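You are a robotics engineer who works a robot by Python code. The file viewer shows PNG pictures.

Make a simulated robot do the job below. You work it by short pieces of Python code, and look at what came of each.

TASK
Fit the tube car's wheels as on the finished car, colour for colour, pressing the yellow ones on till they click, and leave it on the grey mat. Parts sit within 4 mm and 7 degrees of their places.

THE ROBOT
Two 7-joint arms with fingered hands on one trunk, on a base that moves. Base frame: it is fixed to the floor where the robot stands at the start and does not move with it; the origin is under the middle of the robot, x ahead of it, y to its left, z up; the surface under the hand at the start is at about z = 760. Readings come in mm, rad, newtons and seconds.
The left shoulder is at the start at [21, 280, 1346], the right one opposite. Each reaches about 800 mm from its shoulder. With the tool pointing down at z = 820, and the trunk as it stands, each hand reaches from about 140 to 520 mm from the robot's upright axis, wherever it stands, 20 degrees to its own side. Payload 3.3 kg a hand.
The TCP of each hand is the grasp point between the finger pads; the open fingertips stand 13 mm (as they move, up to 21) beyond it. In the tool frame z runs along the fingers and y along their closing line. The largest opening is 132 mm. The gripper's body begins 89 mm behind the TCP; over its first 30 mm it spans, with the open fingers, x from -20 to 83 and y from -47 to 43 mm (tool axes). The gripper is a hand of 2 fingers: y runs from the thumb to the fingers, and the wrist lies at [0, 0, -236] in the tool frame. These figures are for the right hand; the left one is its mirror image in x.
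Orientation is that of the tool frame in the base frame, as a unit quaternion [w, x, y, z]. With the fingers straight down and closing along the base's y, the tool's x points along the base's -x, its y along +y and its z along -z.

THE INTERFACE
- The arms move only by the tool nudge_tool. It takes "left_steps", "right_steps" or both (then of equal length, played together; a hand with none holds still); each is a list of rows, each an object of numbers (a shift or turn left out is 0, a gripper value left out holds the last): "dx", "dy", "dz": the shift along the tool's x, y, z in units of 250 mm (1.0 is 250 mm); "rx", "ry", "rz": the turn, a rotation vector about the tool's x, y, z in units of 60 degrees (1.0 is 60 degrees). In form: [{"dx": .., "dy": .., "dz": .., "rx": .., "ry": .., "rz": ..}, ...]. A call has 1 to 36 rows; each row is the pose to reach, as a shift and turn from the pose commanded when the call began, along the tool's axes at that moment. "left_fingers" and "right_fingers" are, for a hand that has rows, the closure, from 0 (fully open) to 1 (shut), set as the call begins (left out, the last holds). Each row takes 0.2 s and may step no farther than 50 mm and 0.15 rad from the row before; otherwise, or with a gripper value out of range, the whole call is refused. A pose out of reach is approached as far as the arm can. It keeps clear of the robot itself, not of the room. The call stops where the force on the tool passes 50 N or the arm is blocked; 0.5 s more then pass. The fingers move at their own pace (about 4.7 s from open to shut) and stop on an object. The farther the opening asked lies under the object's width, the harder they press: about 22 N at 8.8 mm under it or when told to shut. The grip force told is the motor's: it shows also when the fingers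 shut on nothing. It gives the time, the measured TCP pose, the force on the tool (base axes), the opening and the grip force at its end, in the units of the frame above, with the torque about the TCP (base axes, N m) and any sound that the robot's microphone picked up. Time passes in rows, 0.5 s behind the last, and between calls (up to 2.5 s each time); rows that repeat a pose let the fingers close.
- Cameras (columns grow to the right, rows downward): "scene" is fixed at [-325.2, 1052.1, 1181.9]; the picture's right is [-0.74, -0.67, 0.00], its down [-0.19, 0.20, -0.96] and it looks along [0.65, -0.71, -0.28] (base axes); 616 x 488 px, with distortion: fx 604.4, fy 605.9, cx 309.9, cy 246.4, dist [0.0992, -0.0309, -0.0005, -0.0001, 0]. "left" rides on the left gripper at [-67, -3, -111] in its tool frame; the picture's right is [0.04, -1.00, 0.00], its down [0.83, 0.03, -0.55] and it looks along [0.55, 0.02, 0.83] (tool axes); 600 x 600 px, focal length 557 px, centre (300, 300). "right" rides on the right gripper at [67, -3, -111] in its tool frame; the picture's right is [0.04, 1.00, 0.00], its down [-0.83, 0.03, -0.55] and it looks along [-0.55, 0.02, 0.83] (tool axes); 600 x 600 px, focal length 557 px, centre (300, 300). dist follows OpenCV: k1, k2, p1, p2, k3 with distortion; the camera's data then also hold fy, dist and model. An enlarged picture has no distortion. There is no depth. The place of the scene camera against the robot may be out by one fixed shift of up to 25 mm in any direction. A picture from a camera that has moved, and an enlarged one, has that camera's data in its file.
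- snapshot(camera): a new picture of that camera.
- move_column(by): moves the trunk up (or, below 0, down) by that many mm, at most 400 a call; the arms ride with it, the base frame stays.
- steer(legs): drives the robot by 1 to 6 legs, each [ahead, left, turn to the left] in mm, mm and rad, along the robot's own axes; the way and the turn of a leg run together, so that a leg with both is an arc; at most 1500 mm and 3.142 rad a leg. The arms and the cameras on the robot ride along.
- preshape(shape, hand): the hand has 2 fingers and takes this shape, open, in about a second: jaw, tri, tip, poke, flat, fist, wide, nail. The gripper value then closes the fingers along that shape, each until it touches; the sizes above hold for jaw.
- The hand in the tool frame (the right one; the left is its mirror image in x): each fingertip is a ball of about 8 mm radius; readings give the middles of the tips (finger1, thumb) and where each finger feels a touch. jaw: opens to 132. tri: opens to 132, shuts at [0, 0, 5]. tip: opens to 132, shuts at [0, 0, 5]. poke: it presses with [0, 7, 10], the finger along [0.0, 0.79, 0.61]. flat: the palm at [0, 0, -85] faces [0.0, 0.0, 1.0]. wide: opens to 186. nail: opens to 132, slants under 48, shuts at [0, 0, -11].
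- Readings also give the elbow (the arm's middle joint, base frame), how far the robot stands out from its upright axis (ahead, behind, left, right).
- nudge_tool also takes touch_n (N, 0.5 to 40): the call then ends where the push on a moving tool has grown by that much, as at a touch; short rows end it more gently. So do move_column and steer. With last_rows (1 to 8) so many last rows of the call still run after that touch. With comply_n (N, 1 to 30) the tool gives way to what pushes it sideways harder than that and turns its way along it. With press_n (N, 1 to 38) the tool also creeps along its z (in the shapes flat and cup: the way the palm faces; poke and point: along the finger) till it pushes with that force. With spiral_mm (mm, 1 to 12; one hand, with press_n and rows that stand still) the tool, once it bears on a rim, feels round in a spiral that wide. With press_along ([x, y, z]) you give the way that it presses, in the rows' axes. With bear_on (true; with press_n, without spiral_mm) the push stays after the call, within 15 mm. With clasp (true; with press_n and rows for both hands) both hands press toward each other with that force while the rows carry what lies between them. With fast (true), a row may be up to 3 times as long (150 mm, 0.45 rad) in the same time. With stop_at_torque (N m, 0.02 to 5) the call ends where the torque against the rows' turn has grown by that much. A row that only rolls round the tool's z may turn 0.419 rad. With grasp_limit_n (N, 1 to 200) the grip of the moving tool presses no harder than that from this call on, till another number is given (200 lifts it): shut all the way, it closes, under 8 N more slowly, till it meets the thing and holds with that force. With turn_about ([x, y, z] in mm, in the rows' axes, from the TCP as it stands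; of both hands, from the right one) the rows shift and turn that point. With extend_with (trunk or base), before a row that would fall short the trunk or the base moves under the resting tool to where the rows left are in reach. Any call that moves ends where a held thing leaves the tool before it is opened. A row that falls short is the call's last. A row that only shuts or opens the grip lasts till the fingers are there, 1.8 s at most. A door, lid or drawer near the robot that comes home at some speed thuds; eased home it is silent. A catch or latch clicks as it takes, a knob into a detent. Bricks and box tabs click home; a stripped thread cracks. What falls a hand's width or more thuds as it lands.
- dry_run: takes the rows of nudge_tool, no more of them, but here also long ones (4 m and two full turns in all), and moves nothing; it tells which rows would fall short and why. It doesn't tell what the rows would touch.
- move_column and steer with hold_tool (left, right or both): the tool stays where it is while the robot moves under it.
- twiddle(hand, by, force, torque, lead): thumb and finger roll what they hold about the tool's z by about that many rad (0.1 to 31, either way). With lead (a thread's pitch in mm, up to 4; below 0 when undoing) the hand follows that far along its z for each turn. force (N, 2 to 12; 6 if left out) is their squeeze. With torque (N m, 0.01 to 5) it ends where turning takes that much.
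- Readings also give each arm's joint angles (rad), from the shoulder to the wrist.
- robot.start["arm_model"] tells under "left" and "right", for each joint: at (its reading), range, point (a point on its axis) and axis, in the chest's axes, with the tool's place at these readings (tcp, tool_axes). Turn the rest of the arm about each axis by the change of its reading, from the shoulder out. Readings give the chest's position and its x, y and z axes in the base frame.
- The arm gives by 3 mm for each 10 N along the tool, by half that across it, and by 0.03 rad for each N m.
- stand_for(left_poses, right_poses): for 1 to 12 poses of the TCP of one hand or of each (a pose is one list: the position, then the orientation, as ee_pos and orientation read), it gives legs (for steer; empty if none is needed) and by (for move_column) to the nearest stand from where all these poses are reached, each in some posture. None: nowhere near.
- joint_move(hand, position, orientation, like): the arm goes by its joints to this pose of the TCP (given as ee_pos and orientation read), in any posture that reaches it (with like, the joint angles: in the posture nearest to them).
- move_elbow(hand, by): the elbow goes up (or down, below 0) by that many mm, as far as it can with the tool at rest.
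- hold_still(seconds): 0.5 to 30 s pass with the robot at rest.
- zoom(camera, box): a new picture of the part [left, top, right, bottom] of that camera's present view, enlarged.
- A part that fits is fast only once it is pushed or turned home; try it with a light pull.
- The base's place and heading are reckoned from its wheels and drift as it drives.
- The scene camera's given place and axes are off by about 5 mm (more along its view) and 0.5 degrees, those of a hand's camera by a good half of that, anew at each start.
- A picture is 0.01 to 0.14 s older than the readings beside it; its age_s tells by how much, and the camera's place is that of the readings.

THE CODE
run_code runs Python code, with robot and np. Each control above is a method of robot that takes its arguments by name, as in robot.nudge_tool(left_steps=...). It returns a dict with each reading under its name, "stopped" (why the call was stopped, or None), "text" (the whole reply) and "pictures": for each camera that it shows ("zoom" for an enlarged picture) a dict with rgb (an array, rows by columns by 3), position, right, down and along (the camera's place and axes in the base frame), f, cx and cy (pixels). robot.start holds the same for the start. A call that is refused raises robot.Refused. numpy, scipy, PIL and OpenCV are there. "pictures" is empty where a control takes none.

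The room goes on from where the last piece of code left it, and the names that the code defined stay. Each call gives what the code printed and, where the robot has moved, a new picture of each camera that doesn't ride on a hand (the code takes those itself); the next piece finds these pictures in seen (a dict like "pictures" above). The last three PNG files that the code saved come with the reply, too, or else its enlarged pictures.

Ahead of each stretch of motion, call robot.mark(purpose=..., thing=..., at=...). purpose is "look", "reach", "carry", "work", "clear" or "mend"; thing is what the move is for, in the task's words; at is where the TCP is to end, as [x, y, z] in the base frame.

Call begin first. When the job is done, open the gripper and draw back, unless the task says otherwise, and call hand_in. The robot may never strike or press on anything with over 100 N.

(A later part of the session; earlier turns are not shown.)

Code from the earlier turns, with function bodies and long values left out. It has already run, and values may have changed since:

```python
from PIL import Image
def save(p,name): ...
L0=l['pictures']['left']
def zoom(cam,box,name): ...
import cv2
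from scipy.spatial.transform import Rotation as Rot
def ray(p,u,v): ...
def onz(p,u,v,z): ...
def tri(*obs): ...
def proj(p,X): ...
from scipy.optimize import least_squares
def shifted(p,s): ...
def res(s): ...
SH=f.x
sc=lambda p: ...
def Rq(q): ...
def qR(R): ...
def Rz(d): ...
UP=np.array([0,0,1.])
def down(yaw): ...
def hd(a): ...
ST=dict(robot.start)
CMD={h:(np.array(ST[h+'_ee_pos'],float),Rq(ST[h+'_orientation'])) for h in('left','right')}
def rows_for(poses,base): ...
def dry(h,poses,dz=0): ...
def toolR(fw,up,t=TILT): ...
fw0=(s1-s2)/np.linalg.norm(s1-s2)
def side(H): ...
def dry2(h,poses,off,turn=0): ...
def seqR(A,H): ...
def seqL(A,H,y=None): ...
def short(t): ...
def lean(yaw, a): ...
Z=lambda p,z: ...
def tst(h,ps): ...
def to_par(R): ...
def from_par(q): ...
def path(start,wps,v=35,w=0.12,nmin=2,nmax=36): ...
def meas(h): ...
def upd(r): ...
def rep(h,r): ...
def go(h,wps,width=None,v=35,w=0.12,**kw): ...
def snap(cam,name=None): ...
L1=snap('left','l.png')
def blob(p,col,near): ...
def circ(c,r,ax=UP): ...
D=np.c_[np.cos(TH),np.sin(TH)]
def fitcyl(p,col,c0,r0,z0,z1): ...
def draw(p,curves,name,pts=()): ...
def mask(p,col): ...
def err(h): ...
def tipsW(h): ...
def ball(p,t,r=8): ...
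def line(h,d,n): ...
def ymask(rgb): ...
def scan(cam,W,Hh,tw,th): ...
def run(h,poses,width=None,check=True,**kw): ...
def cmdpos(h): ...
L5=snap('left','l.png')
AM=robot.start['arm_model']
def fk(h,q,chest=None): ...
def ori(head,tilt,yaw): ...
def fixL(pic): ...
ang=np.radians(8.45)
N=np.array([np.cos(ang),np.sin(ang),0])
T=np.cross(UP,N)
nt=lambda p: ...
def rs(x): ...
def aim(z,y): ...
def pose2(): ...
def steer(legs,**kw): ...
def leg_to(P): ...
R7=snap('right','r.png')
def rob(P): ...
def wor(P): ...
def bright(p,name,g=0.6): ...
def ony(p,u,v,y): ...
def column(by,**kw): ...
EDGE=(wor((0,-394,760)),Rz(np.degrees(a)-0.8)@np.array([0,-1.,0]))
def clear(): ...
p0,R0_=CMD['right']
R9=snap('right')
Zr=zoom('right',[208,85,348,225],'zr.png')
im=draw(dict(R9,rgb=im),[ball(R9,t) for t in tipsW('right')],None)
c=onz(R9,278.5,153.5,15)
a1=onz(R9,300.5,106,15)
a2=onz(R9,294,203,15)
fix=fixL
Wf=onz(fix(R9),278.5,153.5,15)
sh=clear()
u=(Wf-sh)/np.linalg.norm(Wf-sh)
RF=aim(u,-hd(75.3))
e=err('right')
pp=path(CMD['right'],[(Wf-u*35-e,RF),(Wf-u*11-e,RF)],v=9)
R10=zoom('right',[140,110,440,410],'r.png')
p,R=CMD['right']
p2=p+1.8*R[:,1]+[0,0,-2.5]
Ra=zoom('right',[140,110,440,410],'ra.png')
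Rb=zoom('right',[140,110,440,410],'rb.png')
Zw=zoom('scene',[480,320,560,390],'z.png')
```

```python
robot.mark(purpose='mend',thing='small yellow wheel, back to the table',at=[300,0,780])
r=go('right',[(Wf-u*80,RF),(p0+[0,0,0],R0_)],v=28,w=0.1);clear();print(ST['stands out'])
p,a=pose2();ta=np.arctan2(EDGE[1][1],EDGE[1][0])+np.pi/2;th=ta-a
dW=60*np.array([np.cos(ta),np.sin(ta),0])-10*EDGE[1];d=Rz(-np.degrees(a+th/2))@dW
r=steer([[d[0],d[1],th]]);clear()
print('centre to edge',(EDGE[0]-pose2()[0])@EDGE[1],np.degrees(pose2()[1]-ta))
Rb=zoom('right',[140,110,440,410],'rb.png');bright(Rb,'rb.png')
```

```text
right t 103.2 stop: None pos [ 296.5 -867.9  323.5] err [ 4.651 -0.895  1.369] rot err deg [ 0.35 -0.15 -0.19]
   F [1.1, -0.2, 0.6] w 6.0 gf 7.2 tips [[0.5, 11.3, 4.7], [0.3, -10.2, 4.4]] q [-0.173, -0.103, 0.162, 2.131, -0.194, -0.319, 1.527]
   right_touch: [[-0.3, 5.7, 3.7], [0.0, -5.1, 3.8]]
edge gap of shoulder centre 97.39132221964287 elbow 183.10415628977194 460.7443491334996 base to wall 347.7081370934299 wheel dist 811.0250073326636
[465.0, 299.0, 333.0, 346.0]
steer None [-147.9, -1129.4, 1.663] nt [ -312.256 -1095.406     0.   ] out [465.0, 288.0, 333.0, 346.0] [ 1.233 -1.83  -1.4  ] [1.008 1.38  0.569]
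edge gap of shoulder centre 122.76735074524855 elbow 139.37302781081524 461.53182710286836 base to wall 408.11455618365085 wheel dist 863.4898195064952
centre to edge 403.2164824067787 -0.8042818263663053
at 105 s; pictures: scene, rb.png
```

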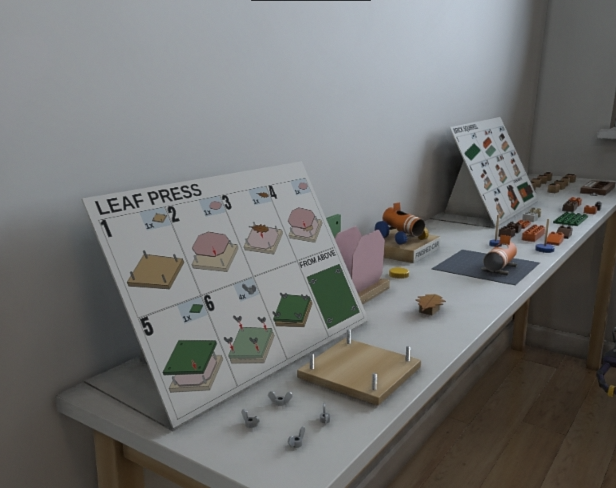

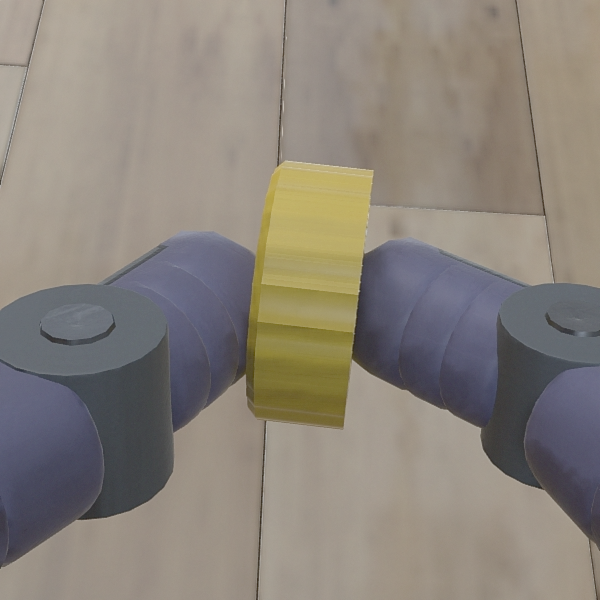

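```python
r=column(400)
if not r['stopped']: r=column(226)
R11=snap('right','r.png');L11=snap('left','l.png');print(ST['right_joint angles'],ST['left_joint angles'])
```

```text
column None [-149.1, -1115.5, 1119.3] [-401.0, 360.0] [466.0, 288.0, 334.0, 346.0] [ 0.733 -0.63  -1.4  ] [2.708 1.98  1.069] [0.6, 0.0, 0.4]
column None [-146.6, -1125.2, 1344.1] [-627.0, 134.0] [466.0, 288.0, 335.0, 346.0] [ 2.133 -1.83  -2.   ] [ 1.008  1.98  -1.131] [0.0, 0.0, 0.6]
[-0.298, -0.133, 0.197, 1.909, -0.204, -0.41, 1.461] [1.901, -0.072, -1.703, 1.449, -1.459, 0.337, -0.929]
at 114 s; pictures: scene, r.png, l.png
```

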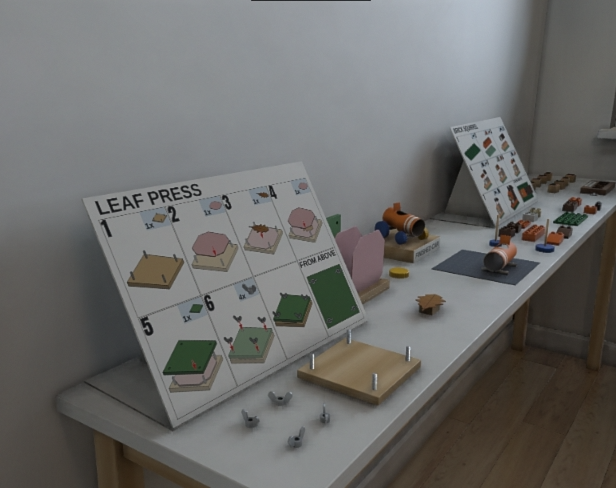

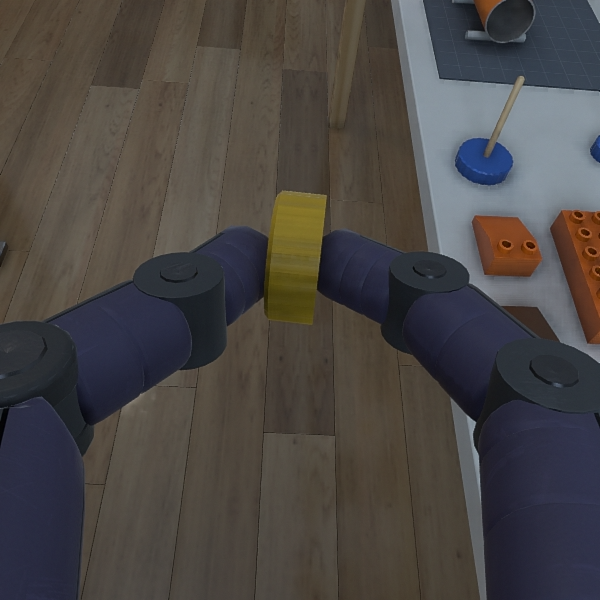

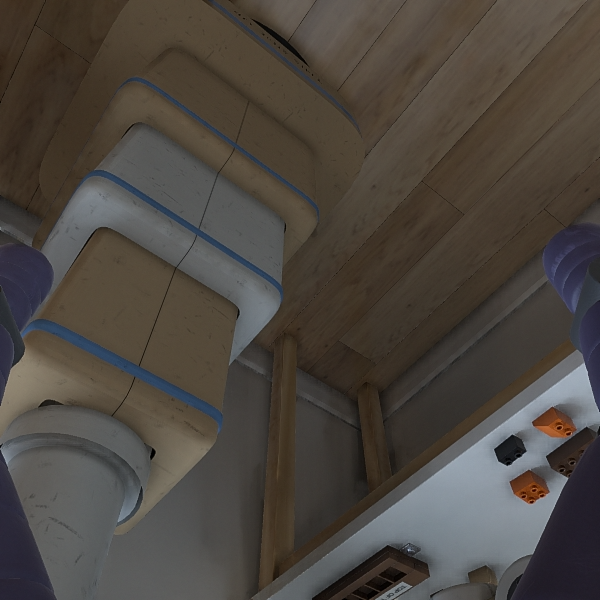

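```python
e1=onz(fix(R11),400,0,760);e2=onz(fix(R11),479,500,760);hT=np.arctan2(*(e1-e2)[[1,0]]);print(np.degrees(hT))
b=onz(fix(R11),487,154,772);print(b)
dth=hT-(ang+np.pi/2)
def true2odo(P): return Rz(np.degrees(dth))@(np.array(P,float)-[227,-366,0])+Z(b,0)
def odo2true(P): return Rz(-np.degrees(dth))@(np.array(P,float)-Z(b,0))+[227,-366,0]
print('mat corner',odo2true(onz(fix(R11),440,78,762)),'robot',nt(odo2true(pose2()[0])))
for z in (0,50): print('grey thing',nt(odo2true(onz(R11,6,245,z))),nt(odo2true(onz(R7,24,229,z))),nt(odo2true(onz(R7,12,262,z))))
print('grey in L1',nt(onz(L1,65,440,0)),nt(onz(L1,65,440,690)))
for X in [odo2true(onz(R7,24,229,0))]: print(proj(L0,X))
Zg=zoom('right',[0,180,100,280],'g.png')
```

```text
95.90644518477912
[ 231.8   -382.222  772.   ]
mat corner [ 190.765 -260.042  762.   ] robot [ -283.72  -1099.532     0.   ]
grey thing [-613.508   93.298    0.   ] [-620.872  101.242    0.   ] [-615.904    1.616    0.   ]
grey thing [-583.912   53.913   50.   ] [-591.169   60.576   50.   ] [-586.437  -34.321   50.   ]
grey in L1 [-442.417 -362.803    0.   ] [ 42.867 360.39  690.   ]
[326.115 365.412]
at 114 s; pictures: g.png
```

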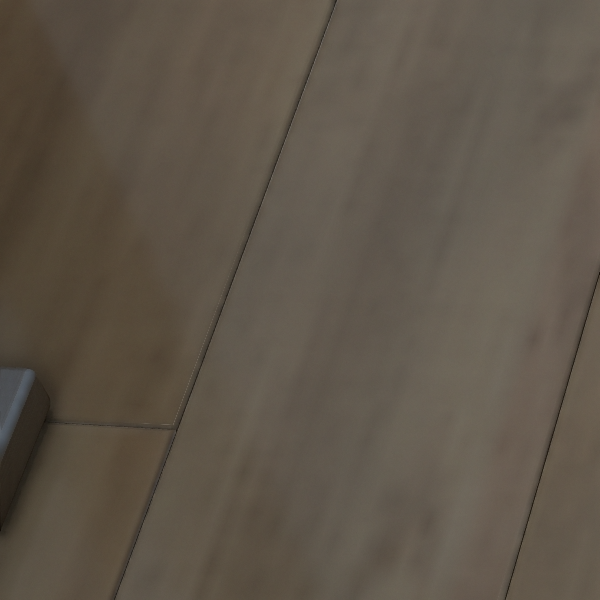

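```python
p,a=pose2();tgt=true2odo(-215*N-0*T)
r=steer([leg_to(tgt),[0,0,dth-a]])
R12=snap('right','r.png');L12=snap('left','l.png')
```

```text
steer None [-201.3, -6.7, -0.025] nt [-200.099   22.953    0.   ] out [465.0, 281.0, 335.0, 346.0] [-2.601 -2.345 -1.1  ] [ 1.508 -2.165  0.369]
at 126 s; pictures: scene, r.png, l.png
```

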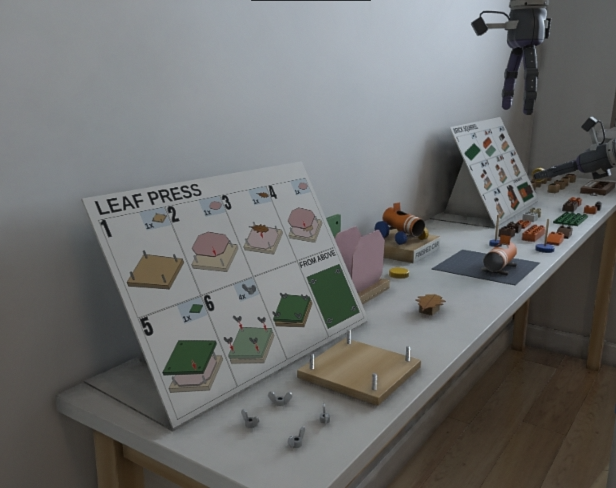

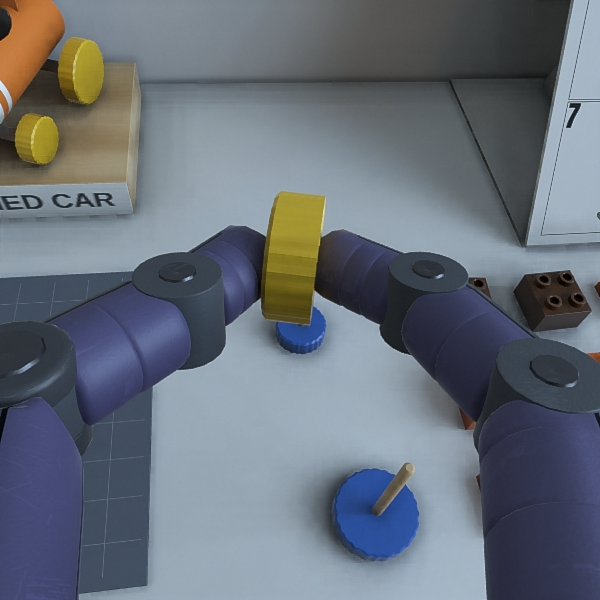

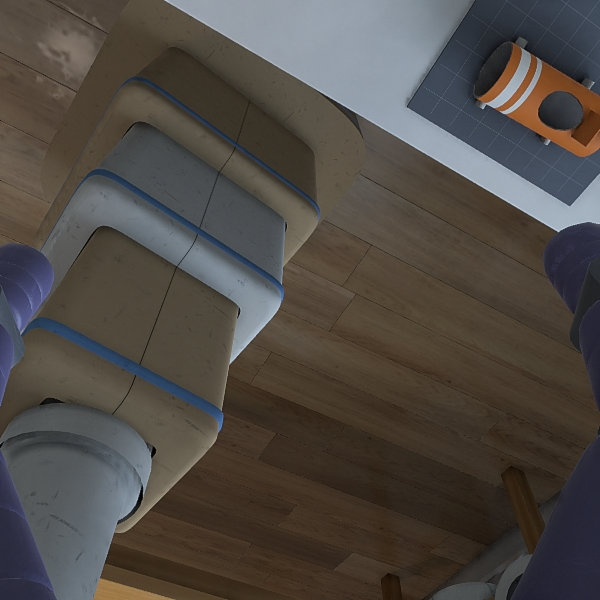

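```python
def fit2d(odo,true):
    a=np.array(odo)[:,:2];b=np.array(true)[:,:2];ca=a.mean(0);cb=b.mean(0);Hm=(b-cb).T@(a-ca);th=np.arctan2(Hm[0,1]-Hm[1,0],Hm[0,0]+Hm[1,1])
    Rr=Rz(np.degrees(th));t=np.r_[ca,0]-Rr@np.r_[cb,0];print('fit',np.degrees(th),t,[(Rr@np.r_[y,0]+t)[:2]-x for x,y in zip(a,b)]);return th,Rr,t
dth,RO,TO=fit2d([onz(fix(R12),147,585,762),onz(fix(L12),406,106,762),onz(fix(L12),571,206,762),onz(fix(R12),378,512,772),onz(fix(R12),126,183,790)],[(191.4,-261),(169.8,-79.5),(191.4,-261),(227,-366),(420,-214)])
def true2odo(P): return RO@np.array(P,float)+TO
def odo2true(P): return RO.T@(np.array(P,float)-TO)
print('robot true',odo2true(pose2()[0]),np.degrees(pose2()[1]-dth))
def W(ps): return [(wor(p),Rz(np.degrees(pose2()[1]))@R) for p,R in ps]
def dropR(head,tilt,dip):
    z=np.sin(np.radians(tilt))*hd(head)-np.cos(np.radians(tilt))*UP;R=aim(z,hd(head-90))
    return R@Rz(np.degrees(np.arcsin(np.sin(np.radians(dip))/np.sin(np.radians(tilt)))))
cur=(rob(CMD['right'][0]),Rz(-np.degrees(pose2()[1]))@CMD['right'][1])
TILT=27
def toolR(fw,up,t=27):
    lf=np.cross(up,fw);z=-np.cos(np.radians(t))*up-np.sin(np.radians(t))*lf;x=-fw;return np.c_[x,np.cross(z,x),z]
RG=toolR(fw0,UP);o=np.array([15,0,0.])
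A=np.array([262,20,0.])+o;H=80;f=hd(H-90);a1=A+33*f;a2=A-33*f;c=A-24*hd(H)
for head,tilt in ((75,60),(75,50),(85,55)):
    Rd=dropR(head,tilt,40);print(Rd[:,1])
    ch=path(cur,[((310,80,860),Rd)],nmax=4)+[((310,100,785),Rd),((300,60,830),Rd)]
    ch+=path(ch[-1],[((320,-150,900),down(-70)),((242,-366,870),lean(30,20))],nmax=8)
    ch+=[((242,-366,774),lean(30,20)),((242,-366,870),lean(30,20)),(Z(a2,860),lean(65,20)),(Z(a2,774),lean(65,20)),(Z(a2,870),lean(65,20)),((347,-328,870),lean(20,20)),((347,-328,774),lean(20,20)),((347,-328,860),lean(20,20)),(Z(a1,860),lean(65,20)),(Z(a1,774),lean(65,20)),(Z(a1,870),lean(65,20)),((260,-150,870),RG),((252,-150,790),RG),((265,-150,860),RG)]
    ch+=path(ch[-1],[(Z(c,885),side(H))],nmax=6)+[(Z(c,799),side(H))]
    print(head,tilt,len(ch),tst('right',W(ch)))
```

```text
fit -0.2778694153357998 [7.279 1.176 0.   ] [array([ 0.182, -1.338]), array([-0.139,  1.478]), array([-1.461, -0.448]), array([2.482, 1.935]), array([-1.065, -1.627])]
robot true [-208.538   -8.888    0.   ] -1.1545250724912584
[ 0.551 -0.532 -0.643]
75 60 35 right hand would fall short: row 13, 14, 15, 16, 17, 18, 19, 20, 21, 22, 23, 24, 25, 26, 27, 28, 29, 30, 31, 32, 33, 34, 35 (row 13: the arm would meet the robot's body; 
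[ 0.386 -0.662 -0.643]
75 50 35 right hand would fall short: row 13, 14, 15, 16, 17, 18, 19, 20, 21, 22, 23, 24, 25, 26, 27, 28, 29, 30, 31, 32, 33, 34, 35 (row 13: the arm would meet the robot's body; 
[ 0.578 -0.502 -0.643]
85 55 35 right hand would fall short: row 15, 16, 17, 18, 19, 20, 21, 22, 23, 24, 25, 26, 27, 28, 29, 30, 31, 32, 33, 34, 35 (row 15: the arm would meet the robot's body; short by
at 126 s; pictures: scene
```

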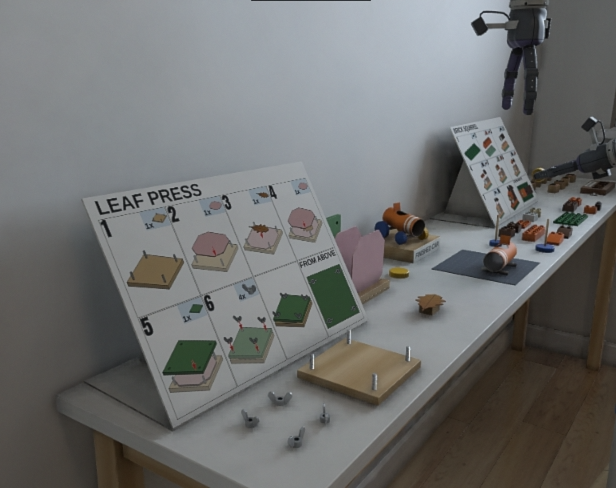

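```python
def ik(h,p,R,q0,wq=3.0):
    lo,hi=np.array(AM[h]['range']).T;q0=np.clip(q0,lo+1e-3,hi-1e-3)
    def rs(q):
        a,B,_=fk(h,q);return np.r_[a-p,300*Rot.from_matrix(B@R.T).as_rotvec(),wq*(q-q0)]
    f=least_squares(rs,q0,bounds=(lo,hi));return f.x,np.linalg.norm(f.fun[:6])
def jpath(h,qa,qb):
    print(np.array([np.r_[rob(fk(h,qa+(qb-qa)*s)[0]),rob(fk(h,qa+(qb-qa)*s)[2][3])] for s in np.linspace(0,1,7)]).round())
qn=np.array(ST['right_joint angles'])
for yaw in (150,):
    (p,R),=W([((350,-130,920),ori(65,35,yaw))])
    q,e=ik('right',p,R,np.array([0.9,0.7,-1.5,1.9,-0.5,0,-1.2]));print(q,e);jpath('right',qn,q)
for head,tilt in ((70,40.01),(75,50)):
    (p,R),=W([((310,100,785),dropR(head,tilt,40))])
    print(head,tilt,ik('right',p,R,q),ik('right',p,R,qn))
(p,R),=W([((300,20,860),dropR(75,50,40))]);qa,e=ik('right',p,R,qn);print(qa,e)
(p,R),=W([((242,-366,890),lean(30,20))]);qb,e=ik('right',p,R,np.array([1.1,1.2,-1.9,2.2,-0.8,-0.3,0.3]));print(qb,e);jpath('right',qa,qb)
```

```text
[ 1.048  0.799 -1.66   1.933 -0.582 -0.367 -1.841] 0.03418890629681297
[[ 442. -294.  952.  -42. -248. 1062.]
 [ 503. -154. 1061.   23. -285. 1054.]
 [ 485.  -34. 1121.   86. -321. 1065.]
 [ 433.   36. 1115.  140. -359. 1092.]
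 [ 385.   42. 1058.  180. -397. 1132.]
 [ 360.  -18.  982.  204. -434. 1181.]
 [ 350. -130.  920.  209. -470. 1232.]]
70 40.01 (array([ 0.75 , -0.005, -1.855,  1.077, -0.187, -0.312, -2.145]), np.float64(0.10473124941319484)) (array([ 0.007, -0.401, -0.207,  1.065, -0.294, -0.771,  2.297]), np.float64(0.0937314584515221))
75 50 (array([ 0.755,  0.016, -2.034,  0.988,  0.07 , -0.052, -2.698]), np.float64(0.14502145246079856)) (array([ 0.076, -0.401,  0.074,  0.898, -0.592, -0.675,  1.609]), np.float64(0.10588868690605918))
[-0.065 -0.263  0.098  1.479 -1.149 -0.892  2.21 ] 0.13395576158360775
[ 1.019  1.419 -1.938  2.187 -0.388 -0.522 -0.179] 0.07989884107890698
[[ 300.   20.  860.   27. -208. 1063.]
 [ 367.  -15.  893.   78. -280. 1060.]
 [ 392.  -48.  913.  122. -352. 1083.]
 [ 388. -101.  909.  150. -422. 1127.]
 [ 362. -185.  893.  153. -484. 1185.]
 [ 313. -285.  884.  126. -534. 1247.]
 [ 242. -366.  890.   72. -565. 1301.]]
at 126 s; pictures: none, as the robot has not moved
```

```python
robot.mark(purpose='mend',thing='small yellow wheel, back to the table',at=[303,85,785])
r=robot.preshape(shape='jaw',hand='left');upd(r)
r=go('left',W([((280,225,960),down(90))]),width=46,v=30)
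p,a=pose2();tgt=true2odo((-18,0,0));th=dth-a;d=Rz(-np.degrees(a+th/2))@(tgt-p)
r=steer([[d[0],d[1],th]])
R13=snap('right','r.png');L13=snap('left','l.png')
```

```text
left t 130.3 stop: None pos [ 82.4 210.4 960. ] err [-1.837 -0.83  -0.   ] rot err deg [-0.08 -0.08 -0.19]
   F [-0.3, -0.2, -0.5] w 46.3 gf 0.1 tips [[0.0, 31.2, 5.4], [0.4, -32.2, 5.0]] q [1.658, 0.524, -2.082, 2.192, -1.14, -0.208, 0.031]
   right_touch: [[-0.1, 6.3, 4.8], [0.7, -5.4, 3.3]]
steer None [-7.9, 2.8, -0.005] nt [-7.403  3.93   0.   ] out [467.0, 302.0, 474.0, 344.0] [ 1.179 -3.297  0.2  ] [ 3.137 -3.159 -0.331]
at 132 s; pictures: scene, r.png, l.png
```

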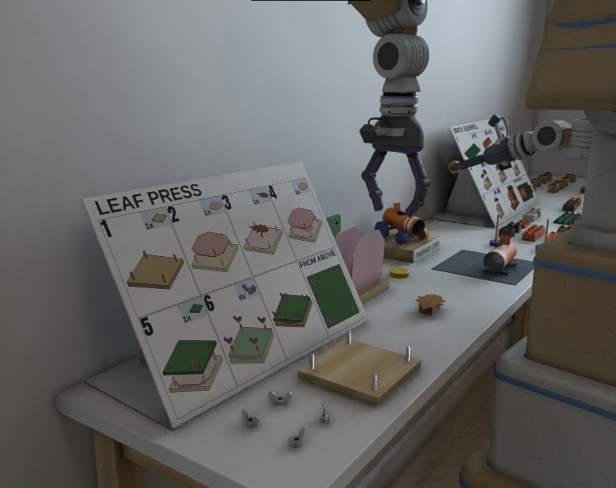

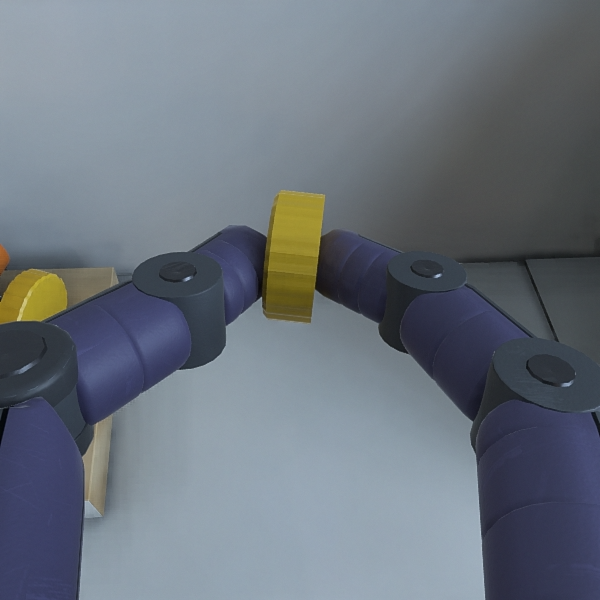

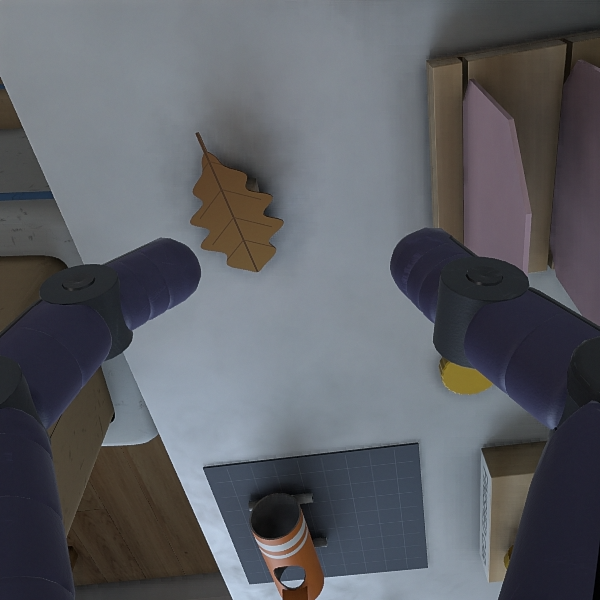

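```python
dth,RO,TO=fit2d([onz(fix(L13),203,467,762),onz(fix(L13),418,443,762),onz(fix(L13),427,568,762),onz(fix(L13),248,584,762),onz(fix(R13),85,517,790)],[(169.8,-79.5),(347.2,-56),(370.8,-238),(191.4,-261),(420,-214)])
def sc2(p):
    q=dict(p);q['position']=RO@(np.array(p['position'])+SH)+TO
    for k in ('right','down','along'): q[k]=RO@np.array(p[k])
    return q
print('leaf tip',onz(fix(L13),258,272,781.5),'rack',onz(fix(L13),428,62,765))
for h in CMD: CMD[h]=(cmdpos(h),CMD[h][1]);print(err(h))
Rd=dropR(80,55,40);PD=np.array([303,85,790.])
r=go('right',[((370,-110,915),dropR(40,62,18)),(PD+[0,-10,25],Rd),(PD,Rd)],v=28,w=0.1)
La=zoom('left',[230,220,410,400],'l.png');Zs=zoom('scene',[370,240,470,320],'z.png')
```

```text
fit -1.1690538689606003 [11.039  7.668  0.   ] [array([-1.632,  1.844]), array([-0.876,  1.235]), array([-2.207, -1.865]), array([-3.527, -1.229]), array([8.243, 0.015])]
leaf tip [245.834 120.719 781.5  ] rack [342.524 231.979 765.   ]
[ 1.399 -1.102  0.   ]
[ 1.423  0.681 -0.795]
right t 137.1 stop: None pos [302.7  85.6 788.7] err [-0.3  0.6 -1.3] rot err deg [-0.19 -0.73  0.28]
   F [0.1, -1.1, 0.1] w 5.4 gf 7.1 tips [[-0.3, 11.4, 4.3], [0.6, -11.3, 4.7]] q [0.213, -0.15, -0.304, 0.798, -0.798, -0.353, 1.927]
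   right_touch: [[0.0, 5.7, 4.7], [0.2, -5.2, 3.9]]
at 137 s; pictures: scene, l.png, z.png
```

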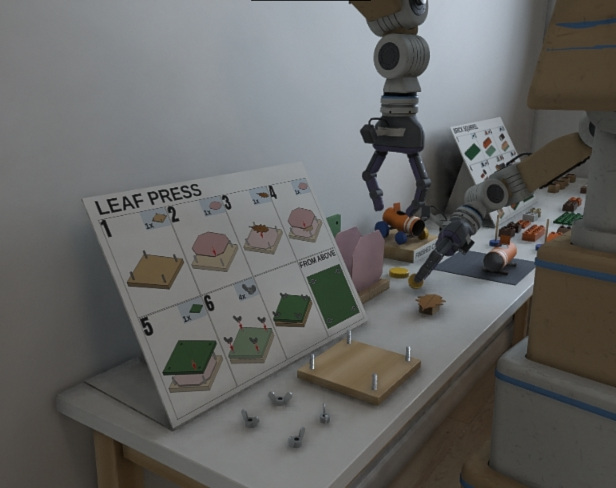

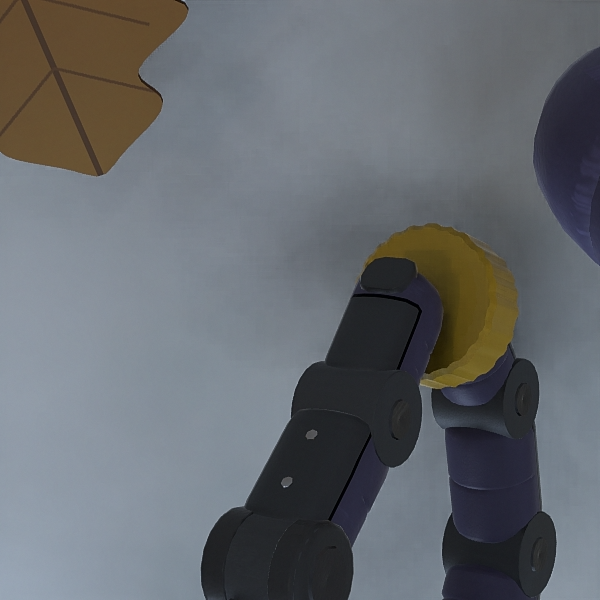

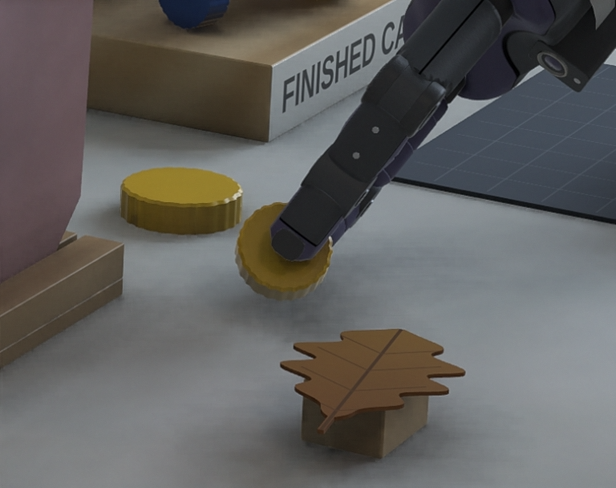

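```python
dth,RO,TO=fit2d([onz(fix(L13),203,467,762),onz(fix(L13),418,443,762),onz(fix(L13),427,568,762),onz(fix(L13),248,584,762),onz(fix(L13),258,272,781.5)],[(169.8,-79.5),(347.2,-56),(370.8,-238),(191.4,-261),(233,120)])
r=run('right',line('right',(0,0,-9),9),touch_n=1.2)
La=zoom('left',[230,220,410,400],'l.png');Zs=zoom('scene',[370,240,470,320],'z.png');Ra=zoom('right',[140,110,440,410],'r.png')
```

```text
fit -0.6615903640119709 [11.618  4.928  0.   ] [array([-0.325,  0.596]), array([0.248, 1.561]), array([ 0.532, -1.356]), array([-0.61 , -2.312]), array([0.154, 1.511])]
right t 139.6 stop: stopped in row 9 (right hand): the force on the tool changed by as much as was asked; the commanded pose now lies on the row's line, as far along as the tool got pos [304.8  86.  780.8] err [0. 0. 0.] rot err deg [-0.19 -0.73  0.28]
   F [-0.2, -0.5, 0.4] w 5.5 gf 6.9 tips [[-0.3, 11.4, 4.3], [0.6, -11.3, 4.7]] q [0.257, -0.138, -0.37, 0.721, -0.771, -0.272, 1.95]
   right_touch: [[-0.6, 5.8, 5.5], [0.0, -4.9, 4.7]]
at 140 s; pictures: scene, l.png, z.png, r.png
```

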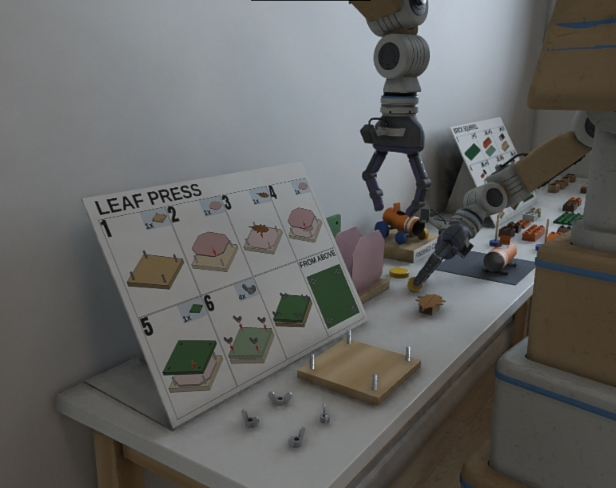

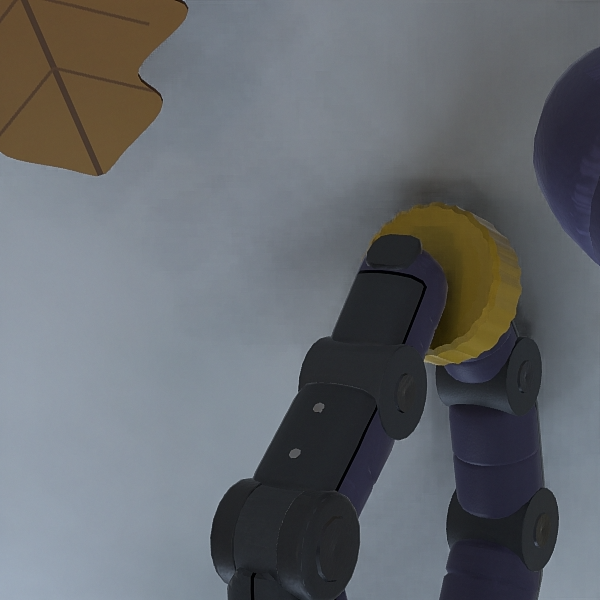

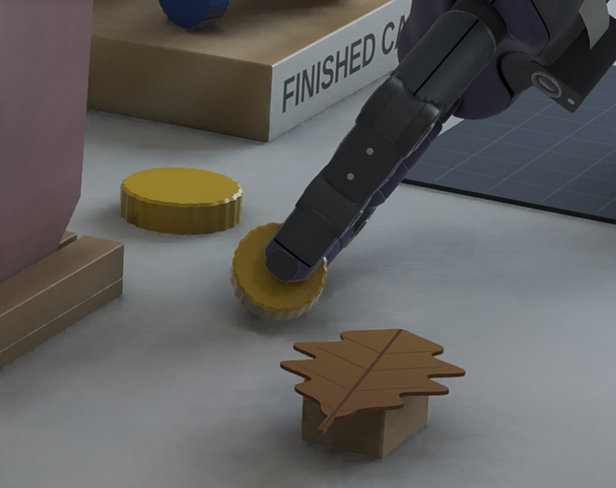

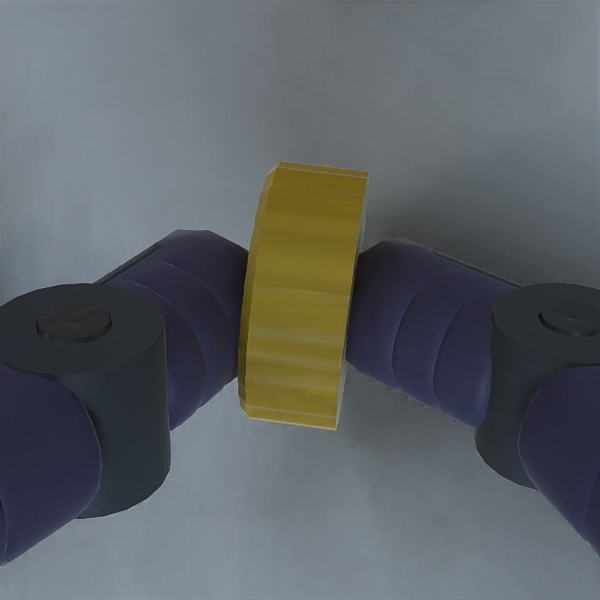

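```python
robot.mark(purpose='clear',thing='small yellow wheel',at=[305,20,860])
p,R=CMD['right'];y=R[:,1];yh=Z(y,0)/np.linalg.norm(y[:2])
ps=[(p-y*d,R) for d in (3,6,9,12,13)]+[(p-y*13+yh*d+UP*h,R) for d,h in ((4,0),(9,0),(14,1),(20,2),(27,5),(33,14))]
ps+=path(ps[-1],[((305,20,860),dropR(75,50,40))],v=22)[1:]
r=run('right',ps,width=30)
La=zoom('left',[230,220,410,400],'l.png');Zs=zoom('scene',[370,240,470,320],'z.png')
```

```text
right t 143.0 stop: None pos [303.   18.8 861.6] err [-2.  -1.2  1.6] rot err deg [-0.44 -0.6  -0.02]
   F [-0.6, 0.1, 0.2] w 29.1 gf 0.1 tips [[0.1, 22.6, 4.9], [0.7, -23.3, 5.5]] q [0.0, -0.038, -0.209, 1.51, -1.033, -0.707, 2.457]
at 143 s; pictures: scene, l.png, z.png
```

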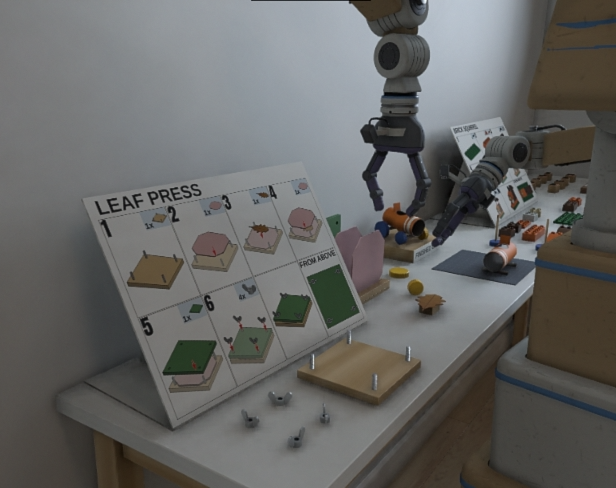

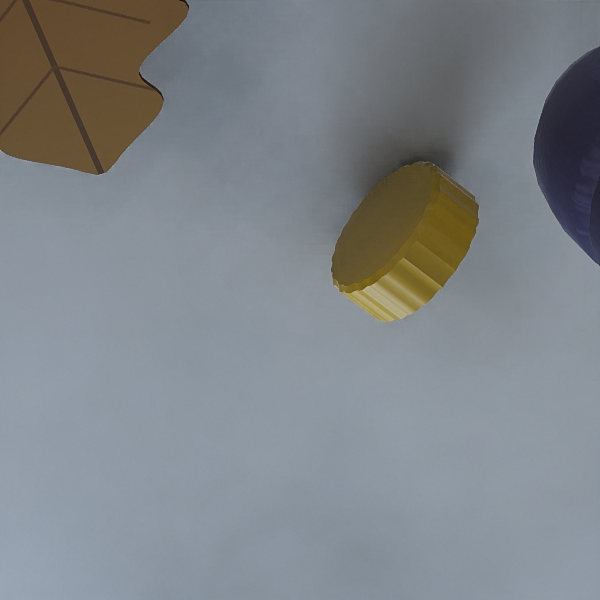

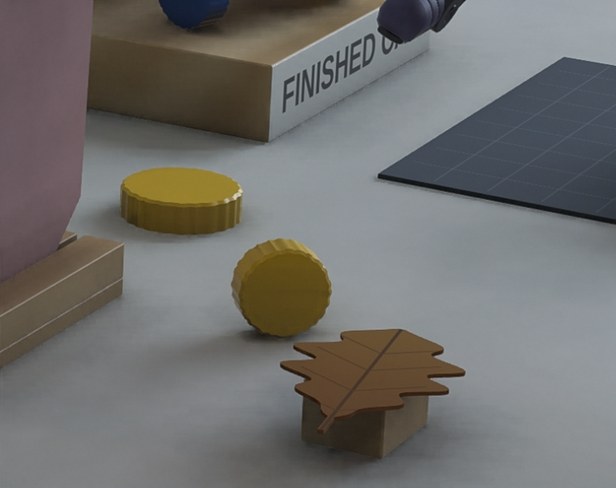

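```python
pts=np.array([(332,285),(332,260),(345,225),(370,190),(400,167),(430,161),(455,178),(478,200),(478,225),(462,262),(435,295),(405,318),(387,322),(360,305)],float)
Lf=fix(La)
def rs(x):
    a=hd(x[2]);c=np.array([x[0],x[1],775.2]);q=proj(Lf,np.r_[circ(c+5.5*a,15.2,a),circ(c-6*a,15.2,a)])
    return [(D@p-(q@D.T).max(0)).max() for p in pts]
f=least_squares(rs,[302,95,138]);print(f.x,f.fun.round(1));Ws=np.r_[f.x[:2],775];aw=hd(f.x[2])
print('rack corner',true2odo(onz(fix(L5),376,216,760)),'pink edge',true2odo(tri((fix(L5),416,333),(sc(Za1b),0,0))[0]) if False else '')
print(tri((shifted(fix(L5),[12,2,0]),416,333),(fix(L13),529,270)),tri((shifted(fix(L5),[12,2,0]),493,358),(fix(L13),530,213)))
print('big yellow',true2odo((377.3,25.6,772)))
```

```text
[301.01   99.549 140.341] [-0.8 -0.7 -0.2 -1.6 -5.2 -1.2 -1.9 -1.5  0.  -0.6 -3.  -3.3 -1.6 -2.1]
rack corner [361.098 107.818 760.   ] pink edge 
(array([405.269, 124.794, 806.104]), [6.84, 6.84]) (array([399.022, 163.857, 828.115]), [16.21, 16.21])
big yellow [389.188  26.17  772.   ]
at 143 s; pictures: none, as the robot has not moved
```

```python
B2=true2odo((227,-366,0));B1=true2odo((332.6,-328.5,0));print(B1,B2)
p=Z(B2,900);R=down(80)
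qb,e=ik('right',p,R,np.array([1.3,1.1,-2.0,2.1,-0.9,-0.1,-0.8]));print(qb,e);jpath('right',np.array(ST['right_joint angles']),qb)
robot.mark(purpose='reach',thing='large blue wheel',at=[float(B2[0]),float(B2[1]),775])
r=robot.joint_move(hand='right',position=[float(v) for v in p],orientation=[float(v) for v in qR(R)],like=[float(v) for v in qb]);upd(r);CMD['right']=(p,R);rep('right',r)
R14=snap('right','r.png')
```

```text
[ 340.403 -327.391    0.   ] [ 234.377 -363.669    0.   ]
[ 1.369  1.088 -2.013  2.095 -1.055 -0.38  -0.477] 0.03702053116993288
[[ 312.   19.  864.   47. -261. 1056.]
 [ 338.   20.  904.  108. -309. 1070.]
 [ 338.   -6.  914.  160. -356. 1102.]
 [ 331.  -69.  903.  195. -403. 1149.]
 [ 320. -163.  890.  210. -448. 1204.]
 [ 295. -271.  889.  201. -490. 1258.]
 [ 245. -366.  900.  170. -525. 1303.]]
right t 146.9 stop: None pos [ 234.7 -362.6  899.5] err [ 0.323  1.069 -0.5  ] rot err deg [0.18 0.15 0.02]
   F [0.8, 0.0, -0.9] w 29.2 gf 0.0 tips [[0.1, 22.6, 4.9], [0.7, -23.3, 5.5]] q [1.33, 1.094, -1.951, 2.122, -1.098, -0.398, -0.45]
at 147 s; pictures: scene, r.png
```

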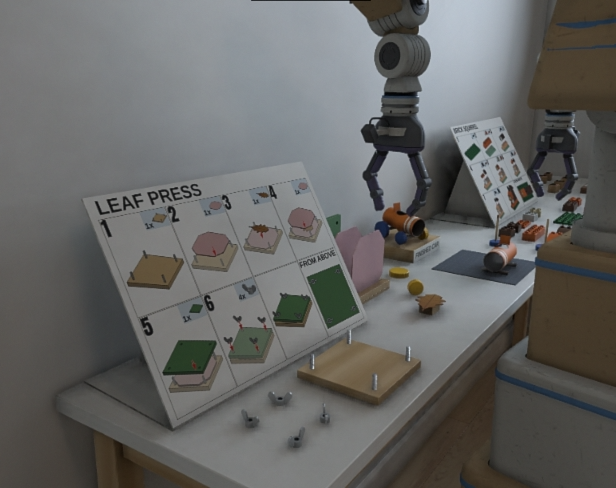

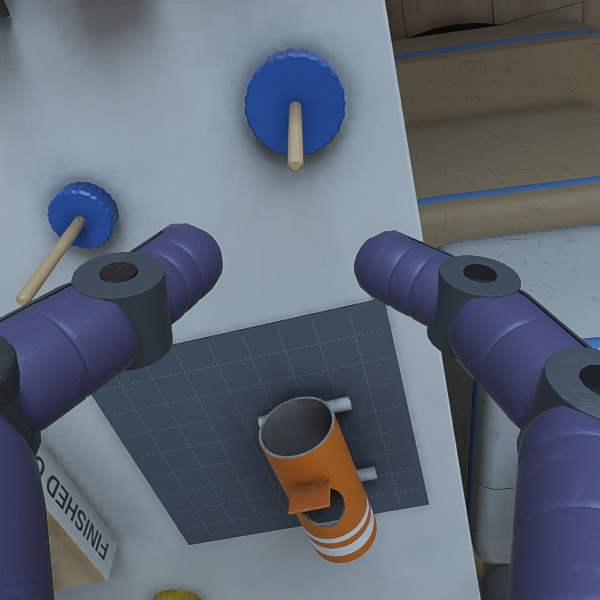

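```python
Zcar=zoom('right',[235,385,415,565],'car.png')
Ry=down(175);tp=np.array(ST['left_fingertips'][1]);start=Z(Ws+25*aw,785.5)-Ry@tp
robot.mark(purpose='mend',thing='small yellow wheel, tip it flat',at=[float(v) for v in start])
e=err('left')
r=go('left',[(start+[0,8,60]-e,down(160)),(start-e,Ry)],v=22)
La=zoom('left',[200,130,500,430],'l.png');Zs=zoom('scene',[370,240,470,320],'z.png')
draw(fix(La),[circ(Ws+5.5*aw,15,aw),circ(Ws-6*aw,15,aw)],'l.png');print(tipsW('left'))
```

```text
left t 150.7 stop: None pos [278.3  83.3 791.3] err [-0.46  -1.664  0.8  ] rot err deg [ 0.11 -0.   -0.16]
   F [0.7, 1.0, -0.6] w 46.3 gf 0.0 tips [[0.0, 31.2, 5.4], [0.4, -32.2, 5.0]] q [1.103, 0.014, -2.019, 1.332, -1.023, -0.358, 1.243]
[array([275.495,  52.237, 785.838]), array([281.594, 115.344, 786.364])]
at 151 s; pictures: scene, car.png, z.png, l.png
```

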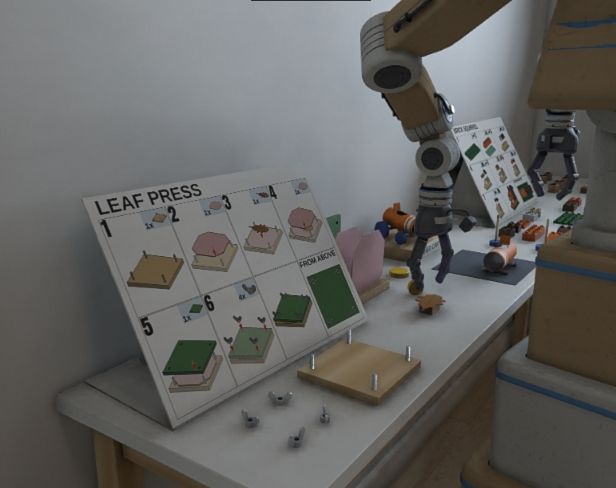

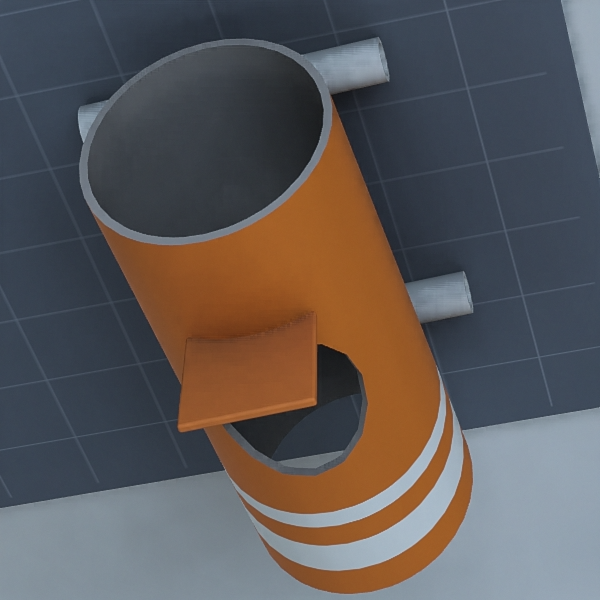

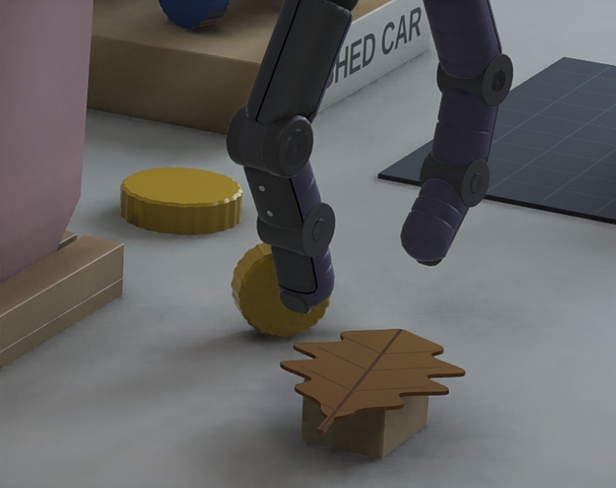

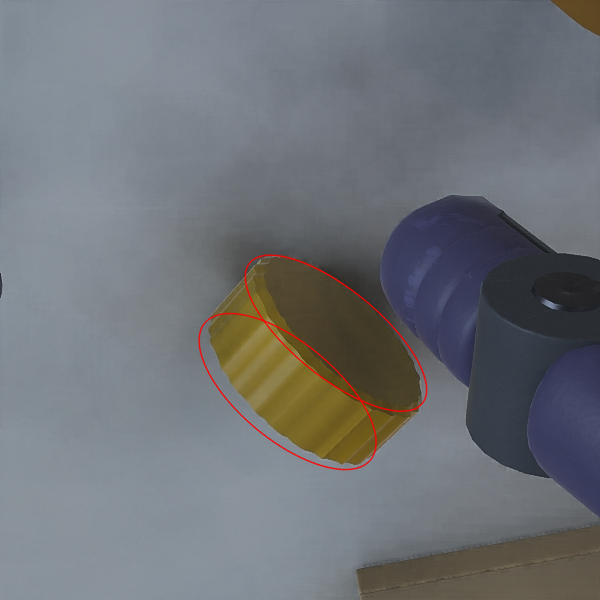

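```python
p,R=CMD['left']
r=run('left',[(p-hd(138)*d,R) for d in (4,8,12,15,18,21,24,27,29)])
La=zoom('left',[150,150,450,450],'l.png');Zs=zoom('scene',[370,240,470,320],'z.png')
```

```text
left t 153.6 stop: None pos [298.2  65.9 792.1] err [-2.111  0.34   1.6  ] rot err deg [ 0.11 -0.   -0.16]
   F [0.2, 0.3, -0.7] w 46.3 gf 0.0 tips [[0.0, 31.2, 5.4], [0.4, -32.2, 5.0]] q [1.105, -0.065, -2.009, 1.173, -1.023, -0.286, 1.178]
at 154 s; pictures: scene, l.png, z.png
```

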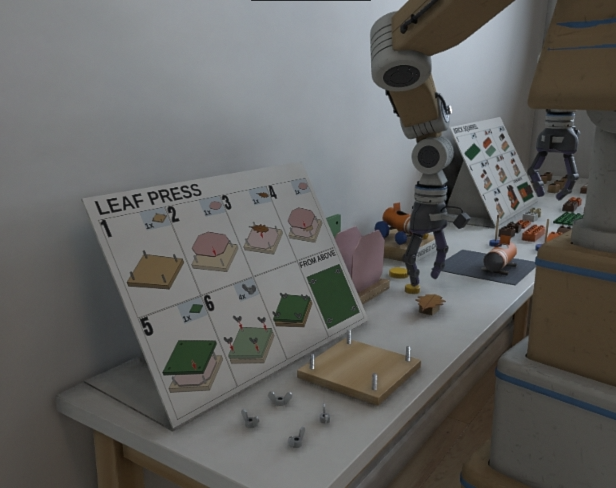

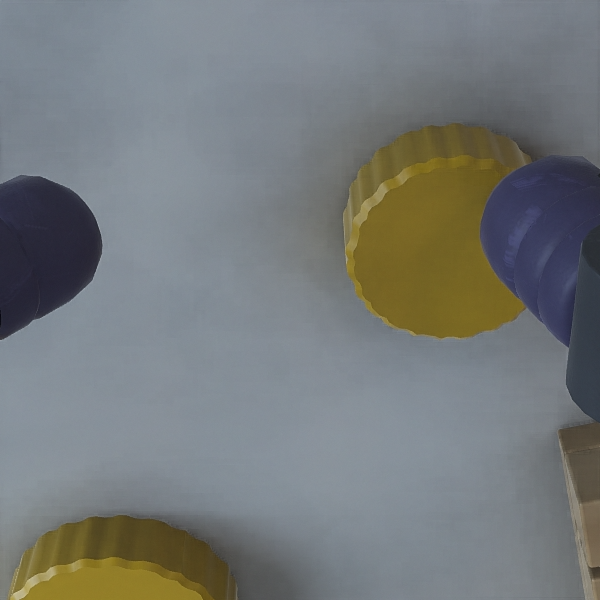

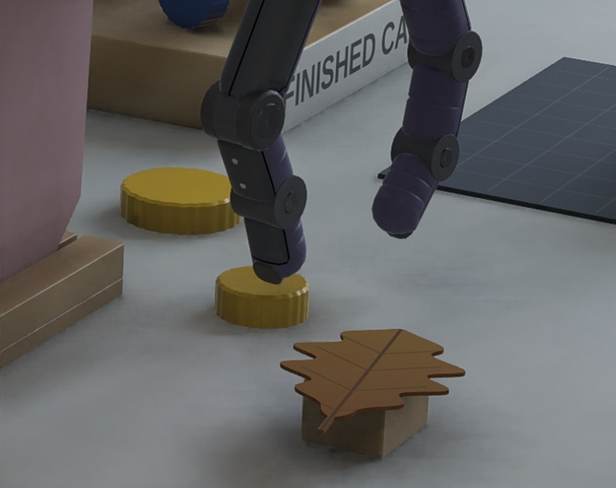

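```python
def outline(p,col,near,thr=None):
    lab=cv2.cvtColor(cv2.GaussianBlur(p['rgb'],(3,3),0),cv2.COLOR_RGB2LAB).astype(int)
    L,a,b=lab[...,0],lab[...,1]-128,lab[...,2]-128
    m=(b>(4 if thr is None else thr)) if col=='y' else ((b<(-22 if thr is None else thr))&(cv2.cvtColor(p['rgb'],cv2.COLOR_RGB2HSV)[...,1]>130))
    m=cv2.morphologyEx(m.astype(np.uint8),cv2.MORPH_CLOSE,np.ones((7,7),np.uint8))
    cs=[c for c in cv2.findContours(m,cv2.RETR_EXTERNAL,cv2.CHAIN_APPROX_NONE)[0] if cv2.contourArea(c)>150]
    u=proj(p,near);c=max(cs,key=lambda c:cv2.pointPolygonTest(c,(float(u[0]),float(u[1])),True))
    hull=cv2.convexHull(c);c=c[:,0,:]
    hsv=cv2.cvtColor(p['rgb'],cv2.COLOR_RGB2HSV).astype(int)
    fing=cv2.dilate((((hsv[...,0]>115)&(hsv[...,0]<140)&(hsv[...,1]>50)|(L<35))&(m==0)).astype(np.uint8),np.ones((11,11),np.uint8))
    k=[q for q in c if not fing[q[1],q[0]] and 2<q[0]<m.shape[1]-3 and 2<q[1]<m.shape[0]-3 and cv2.pointPolygonTest(hull,(float(q[0]),float(q[1])),True)<2.0]
    return np.array(k,float)+0.5
def wheelc(c,r,ax=UP,col='y'):  # c: middle of the lower face
    c=np.array(c,float)
    return [circ(c,r,ax),circ(c+11*ax,r,ax),circ(c+12*ax,r-1,ax)] if col=='y' else [circ(c,r-1,ax),circ(c+ax,r,ax),circ(c+12*ax,r,ax)]
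def sil(p,curves,pts):
    q=proj(p,np.concatenate(curves));return (pts@D.T-(q@D.T).max(0)).max(1)
def fitwheel(p,col,c0,r0,z0=760,name=None,thr=None):
    pts=outline(p,col,Z(c0,z0+10),thr)
    f=least_squares(lambda x:sil(p,wheelc((x[0],x[1],z0),x[2],UP,col),pts),[c0[0],c0[1],r0],loss='cauchy',f_scale=1.5)
    if name:
        im=draw(p,wheelc(Z(f.x,z0),f.x[2],UP,col),None)
        for q in pts.astype(int): im[q[1],q[0]]=(0,255,0)
        Image.fromarray(im).save(name)
    print('wheel',f.x,'res',np.median(np.abs(f.fun)).round(2),len(pts));return f.x
x=fitwheel(fix(La),'y',onz(fix(La),452,248,771),15.2,name='f.png')
robot.mark(purpose='reach',thing='small yellow wheel',at=[float(x[0]),float(x[1]),775])
e=err('left')
r=go('left',[(Z(x,790)-e,Ry),(Z(x,777)-e,Ry)],v=8,width=41)
La=zoom('left',[150,110,450,410],'l.png');x=fitwheel(fix(La),'y',x,15.2,name='l.png');p,R=meas('left');print(R.T@(Z(x,769)-p))
```

```text
wheel [313.068  87.918  14.341] res 1.0 445
left t 155.3 stop: None pos [314.1  88.7 775.5] err [-1.079  1.123  0.1  ] rot err deg [ 0.23 -0.01 -0.16]
   F [1.2, 0.1, -0.4] w 39.5 gf 0.0 tips [[0.0, 28.5, 6.4], [0.3, -29.6, 4.9]] q [1.087, -0.026, -2.032, 1.107, -0.965, -0.253, 1.086]
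wheel [313.984  88.769  14.342] res 1.2 620
[-0.12  -0.032  6.5  ]
at 155 s; pictures: scene, f.png, l.png
```

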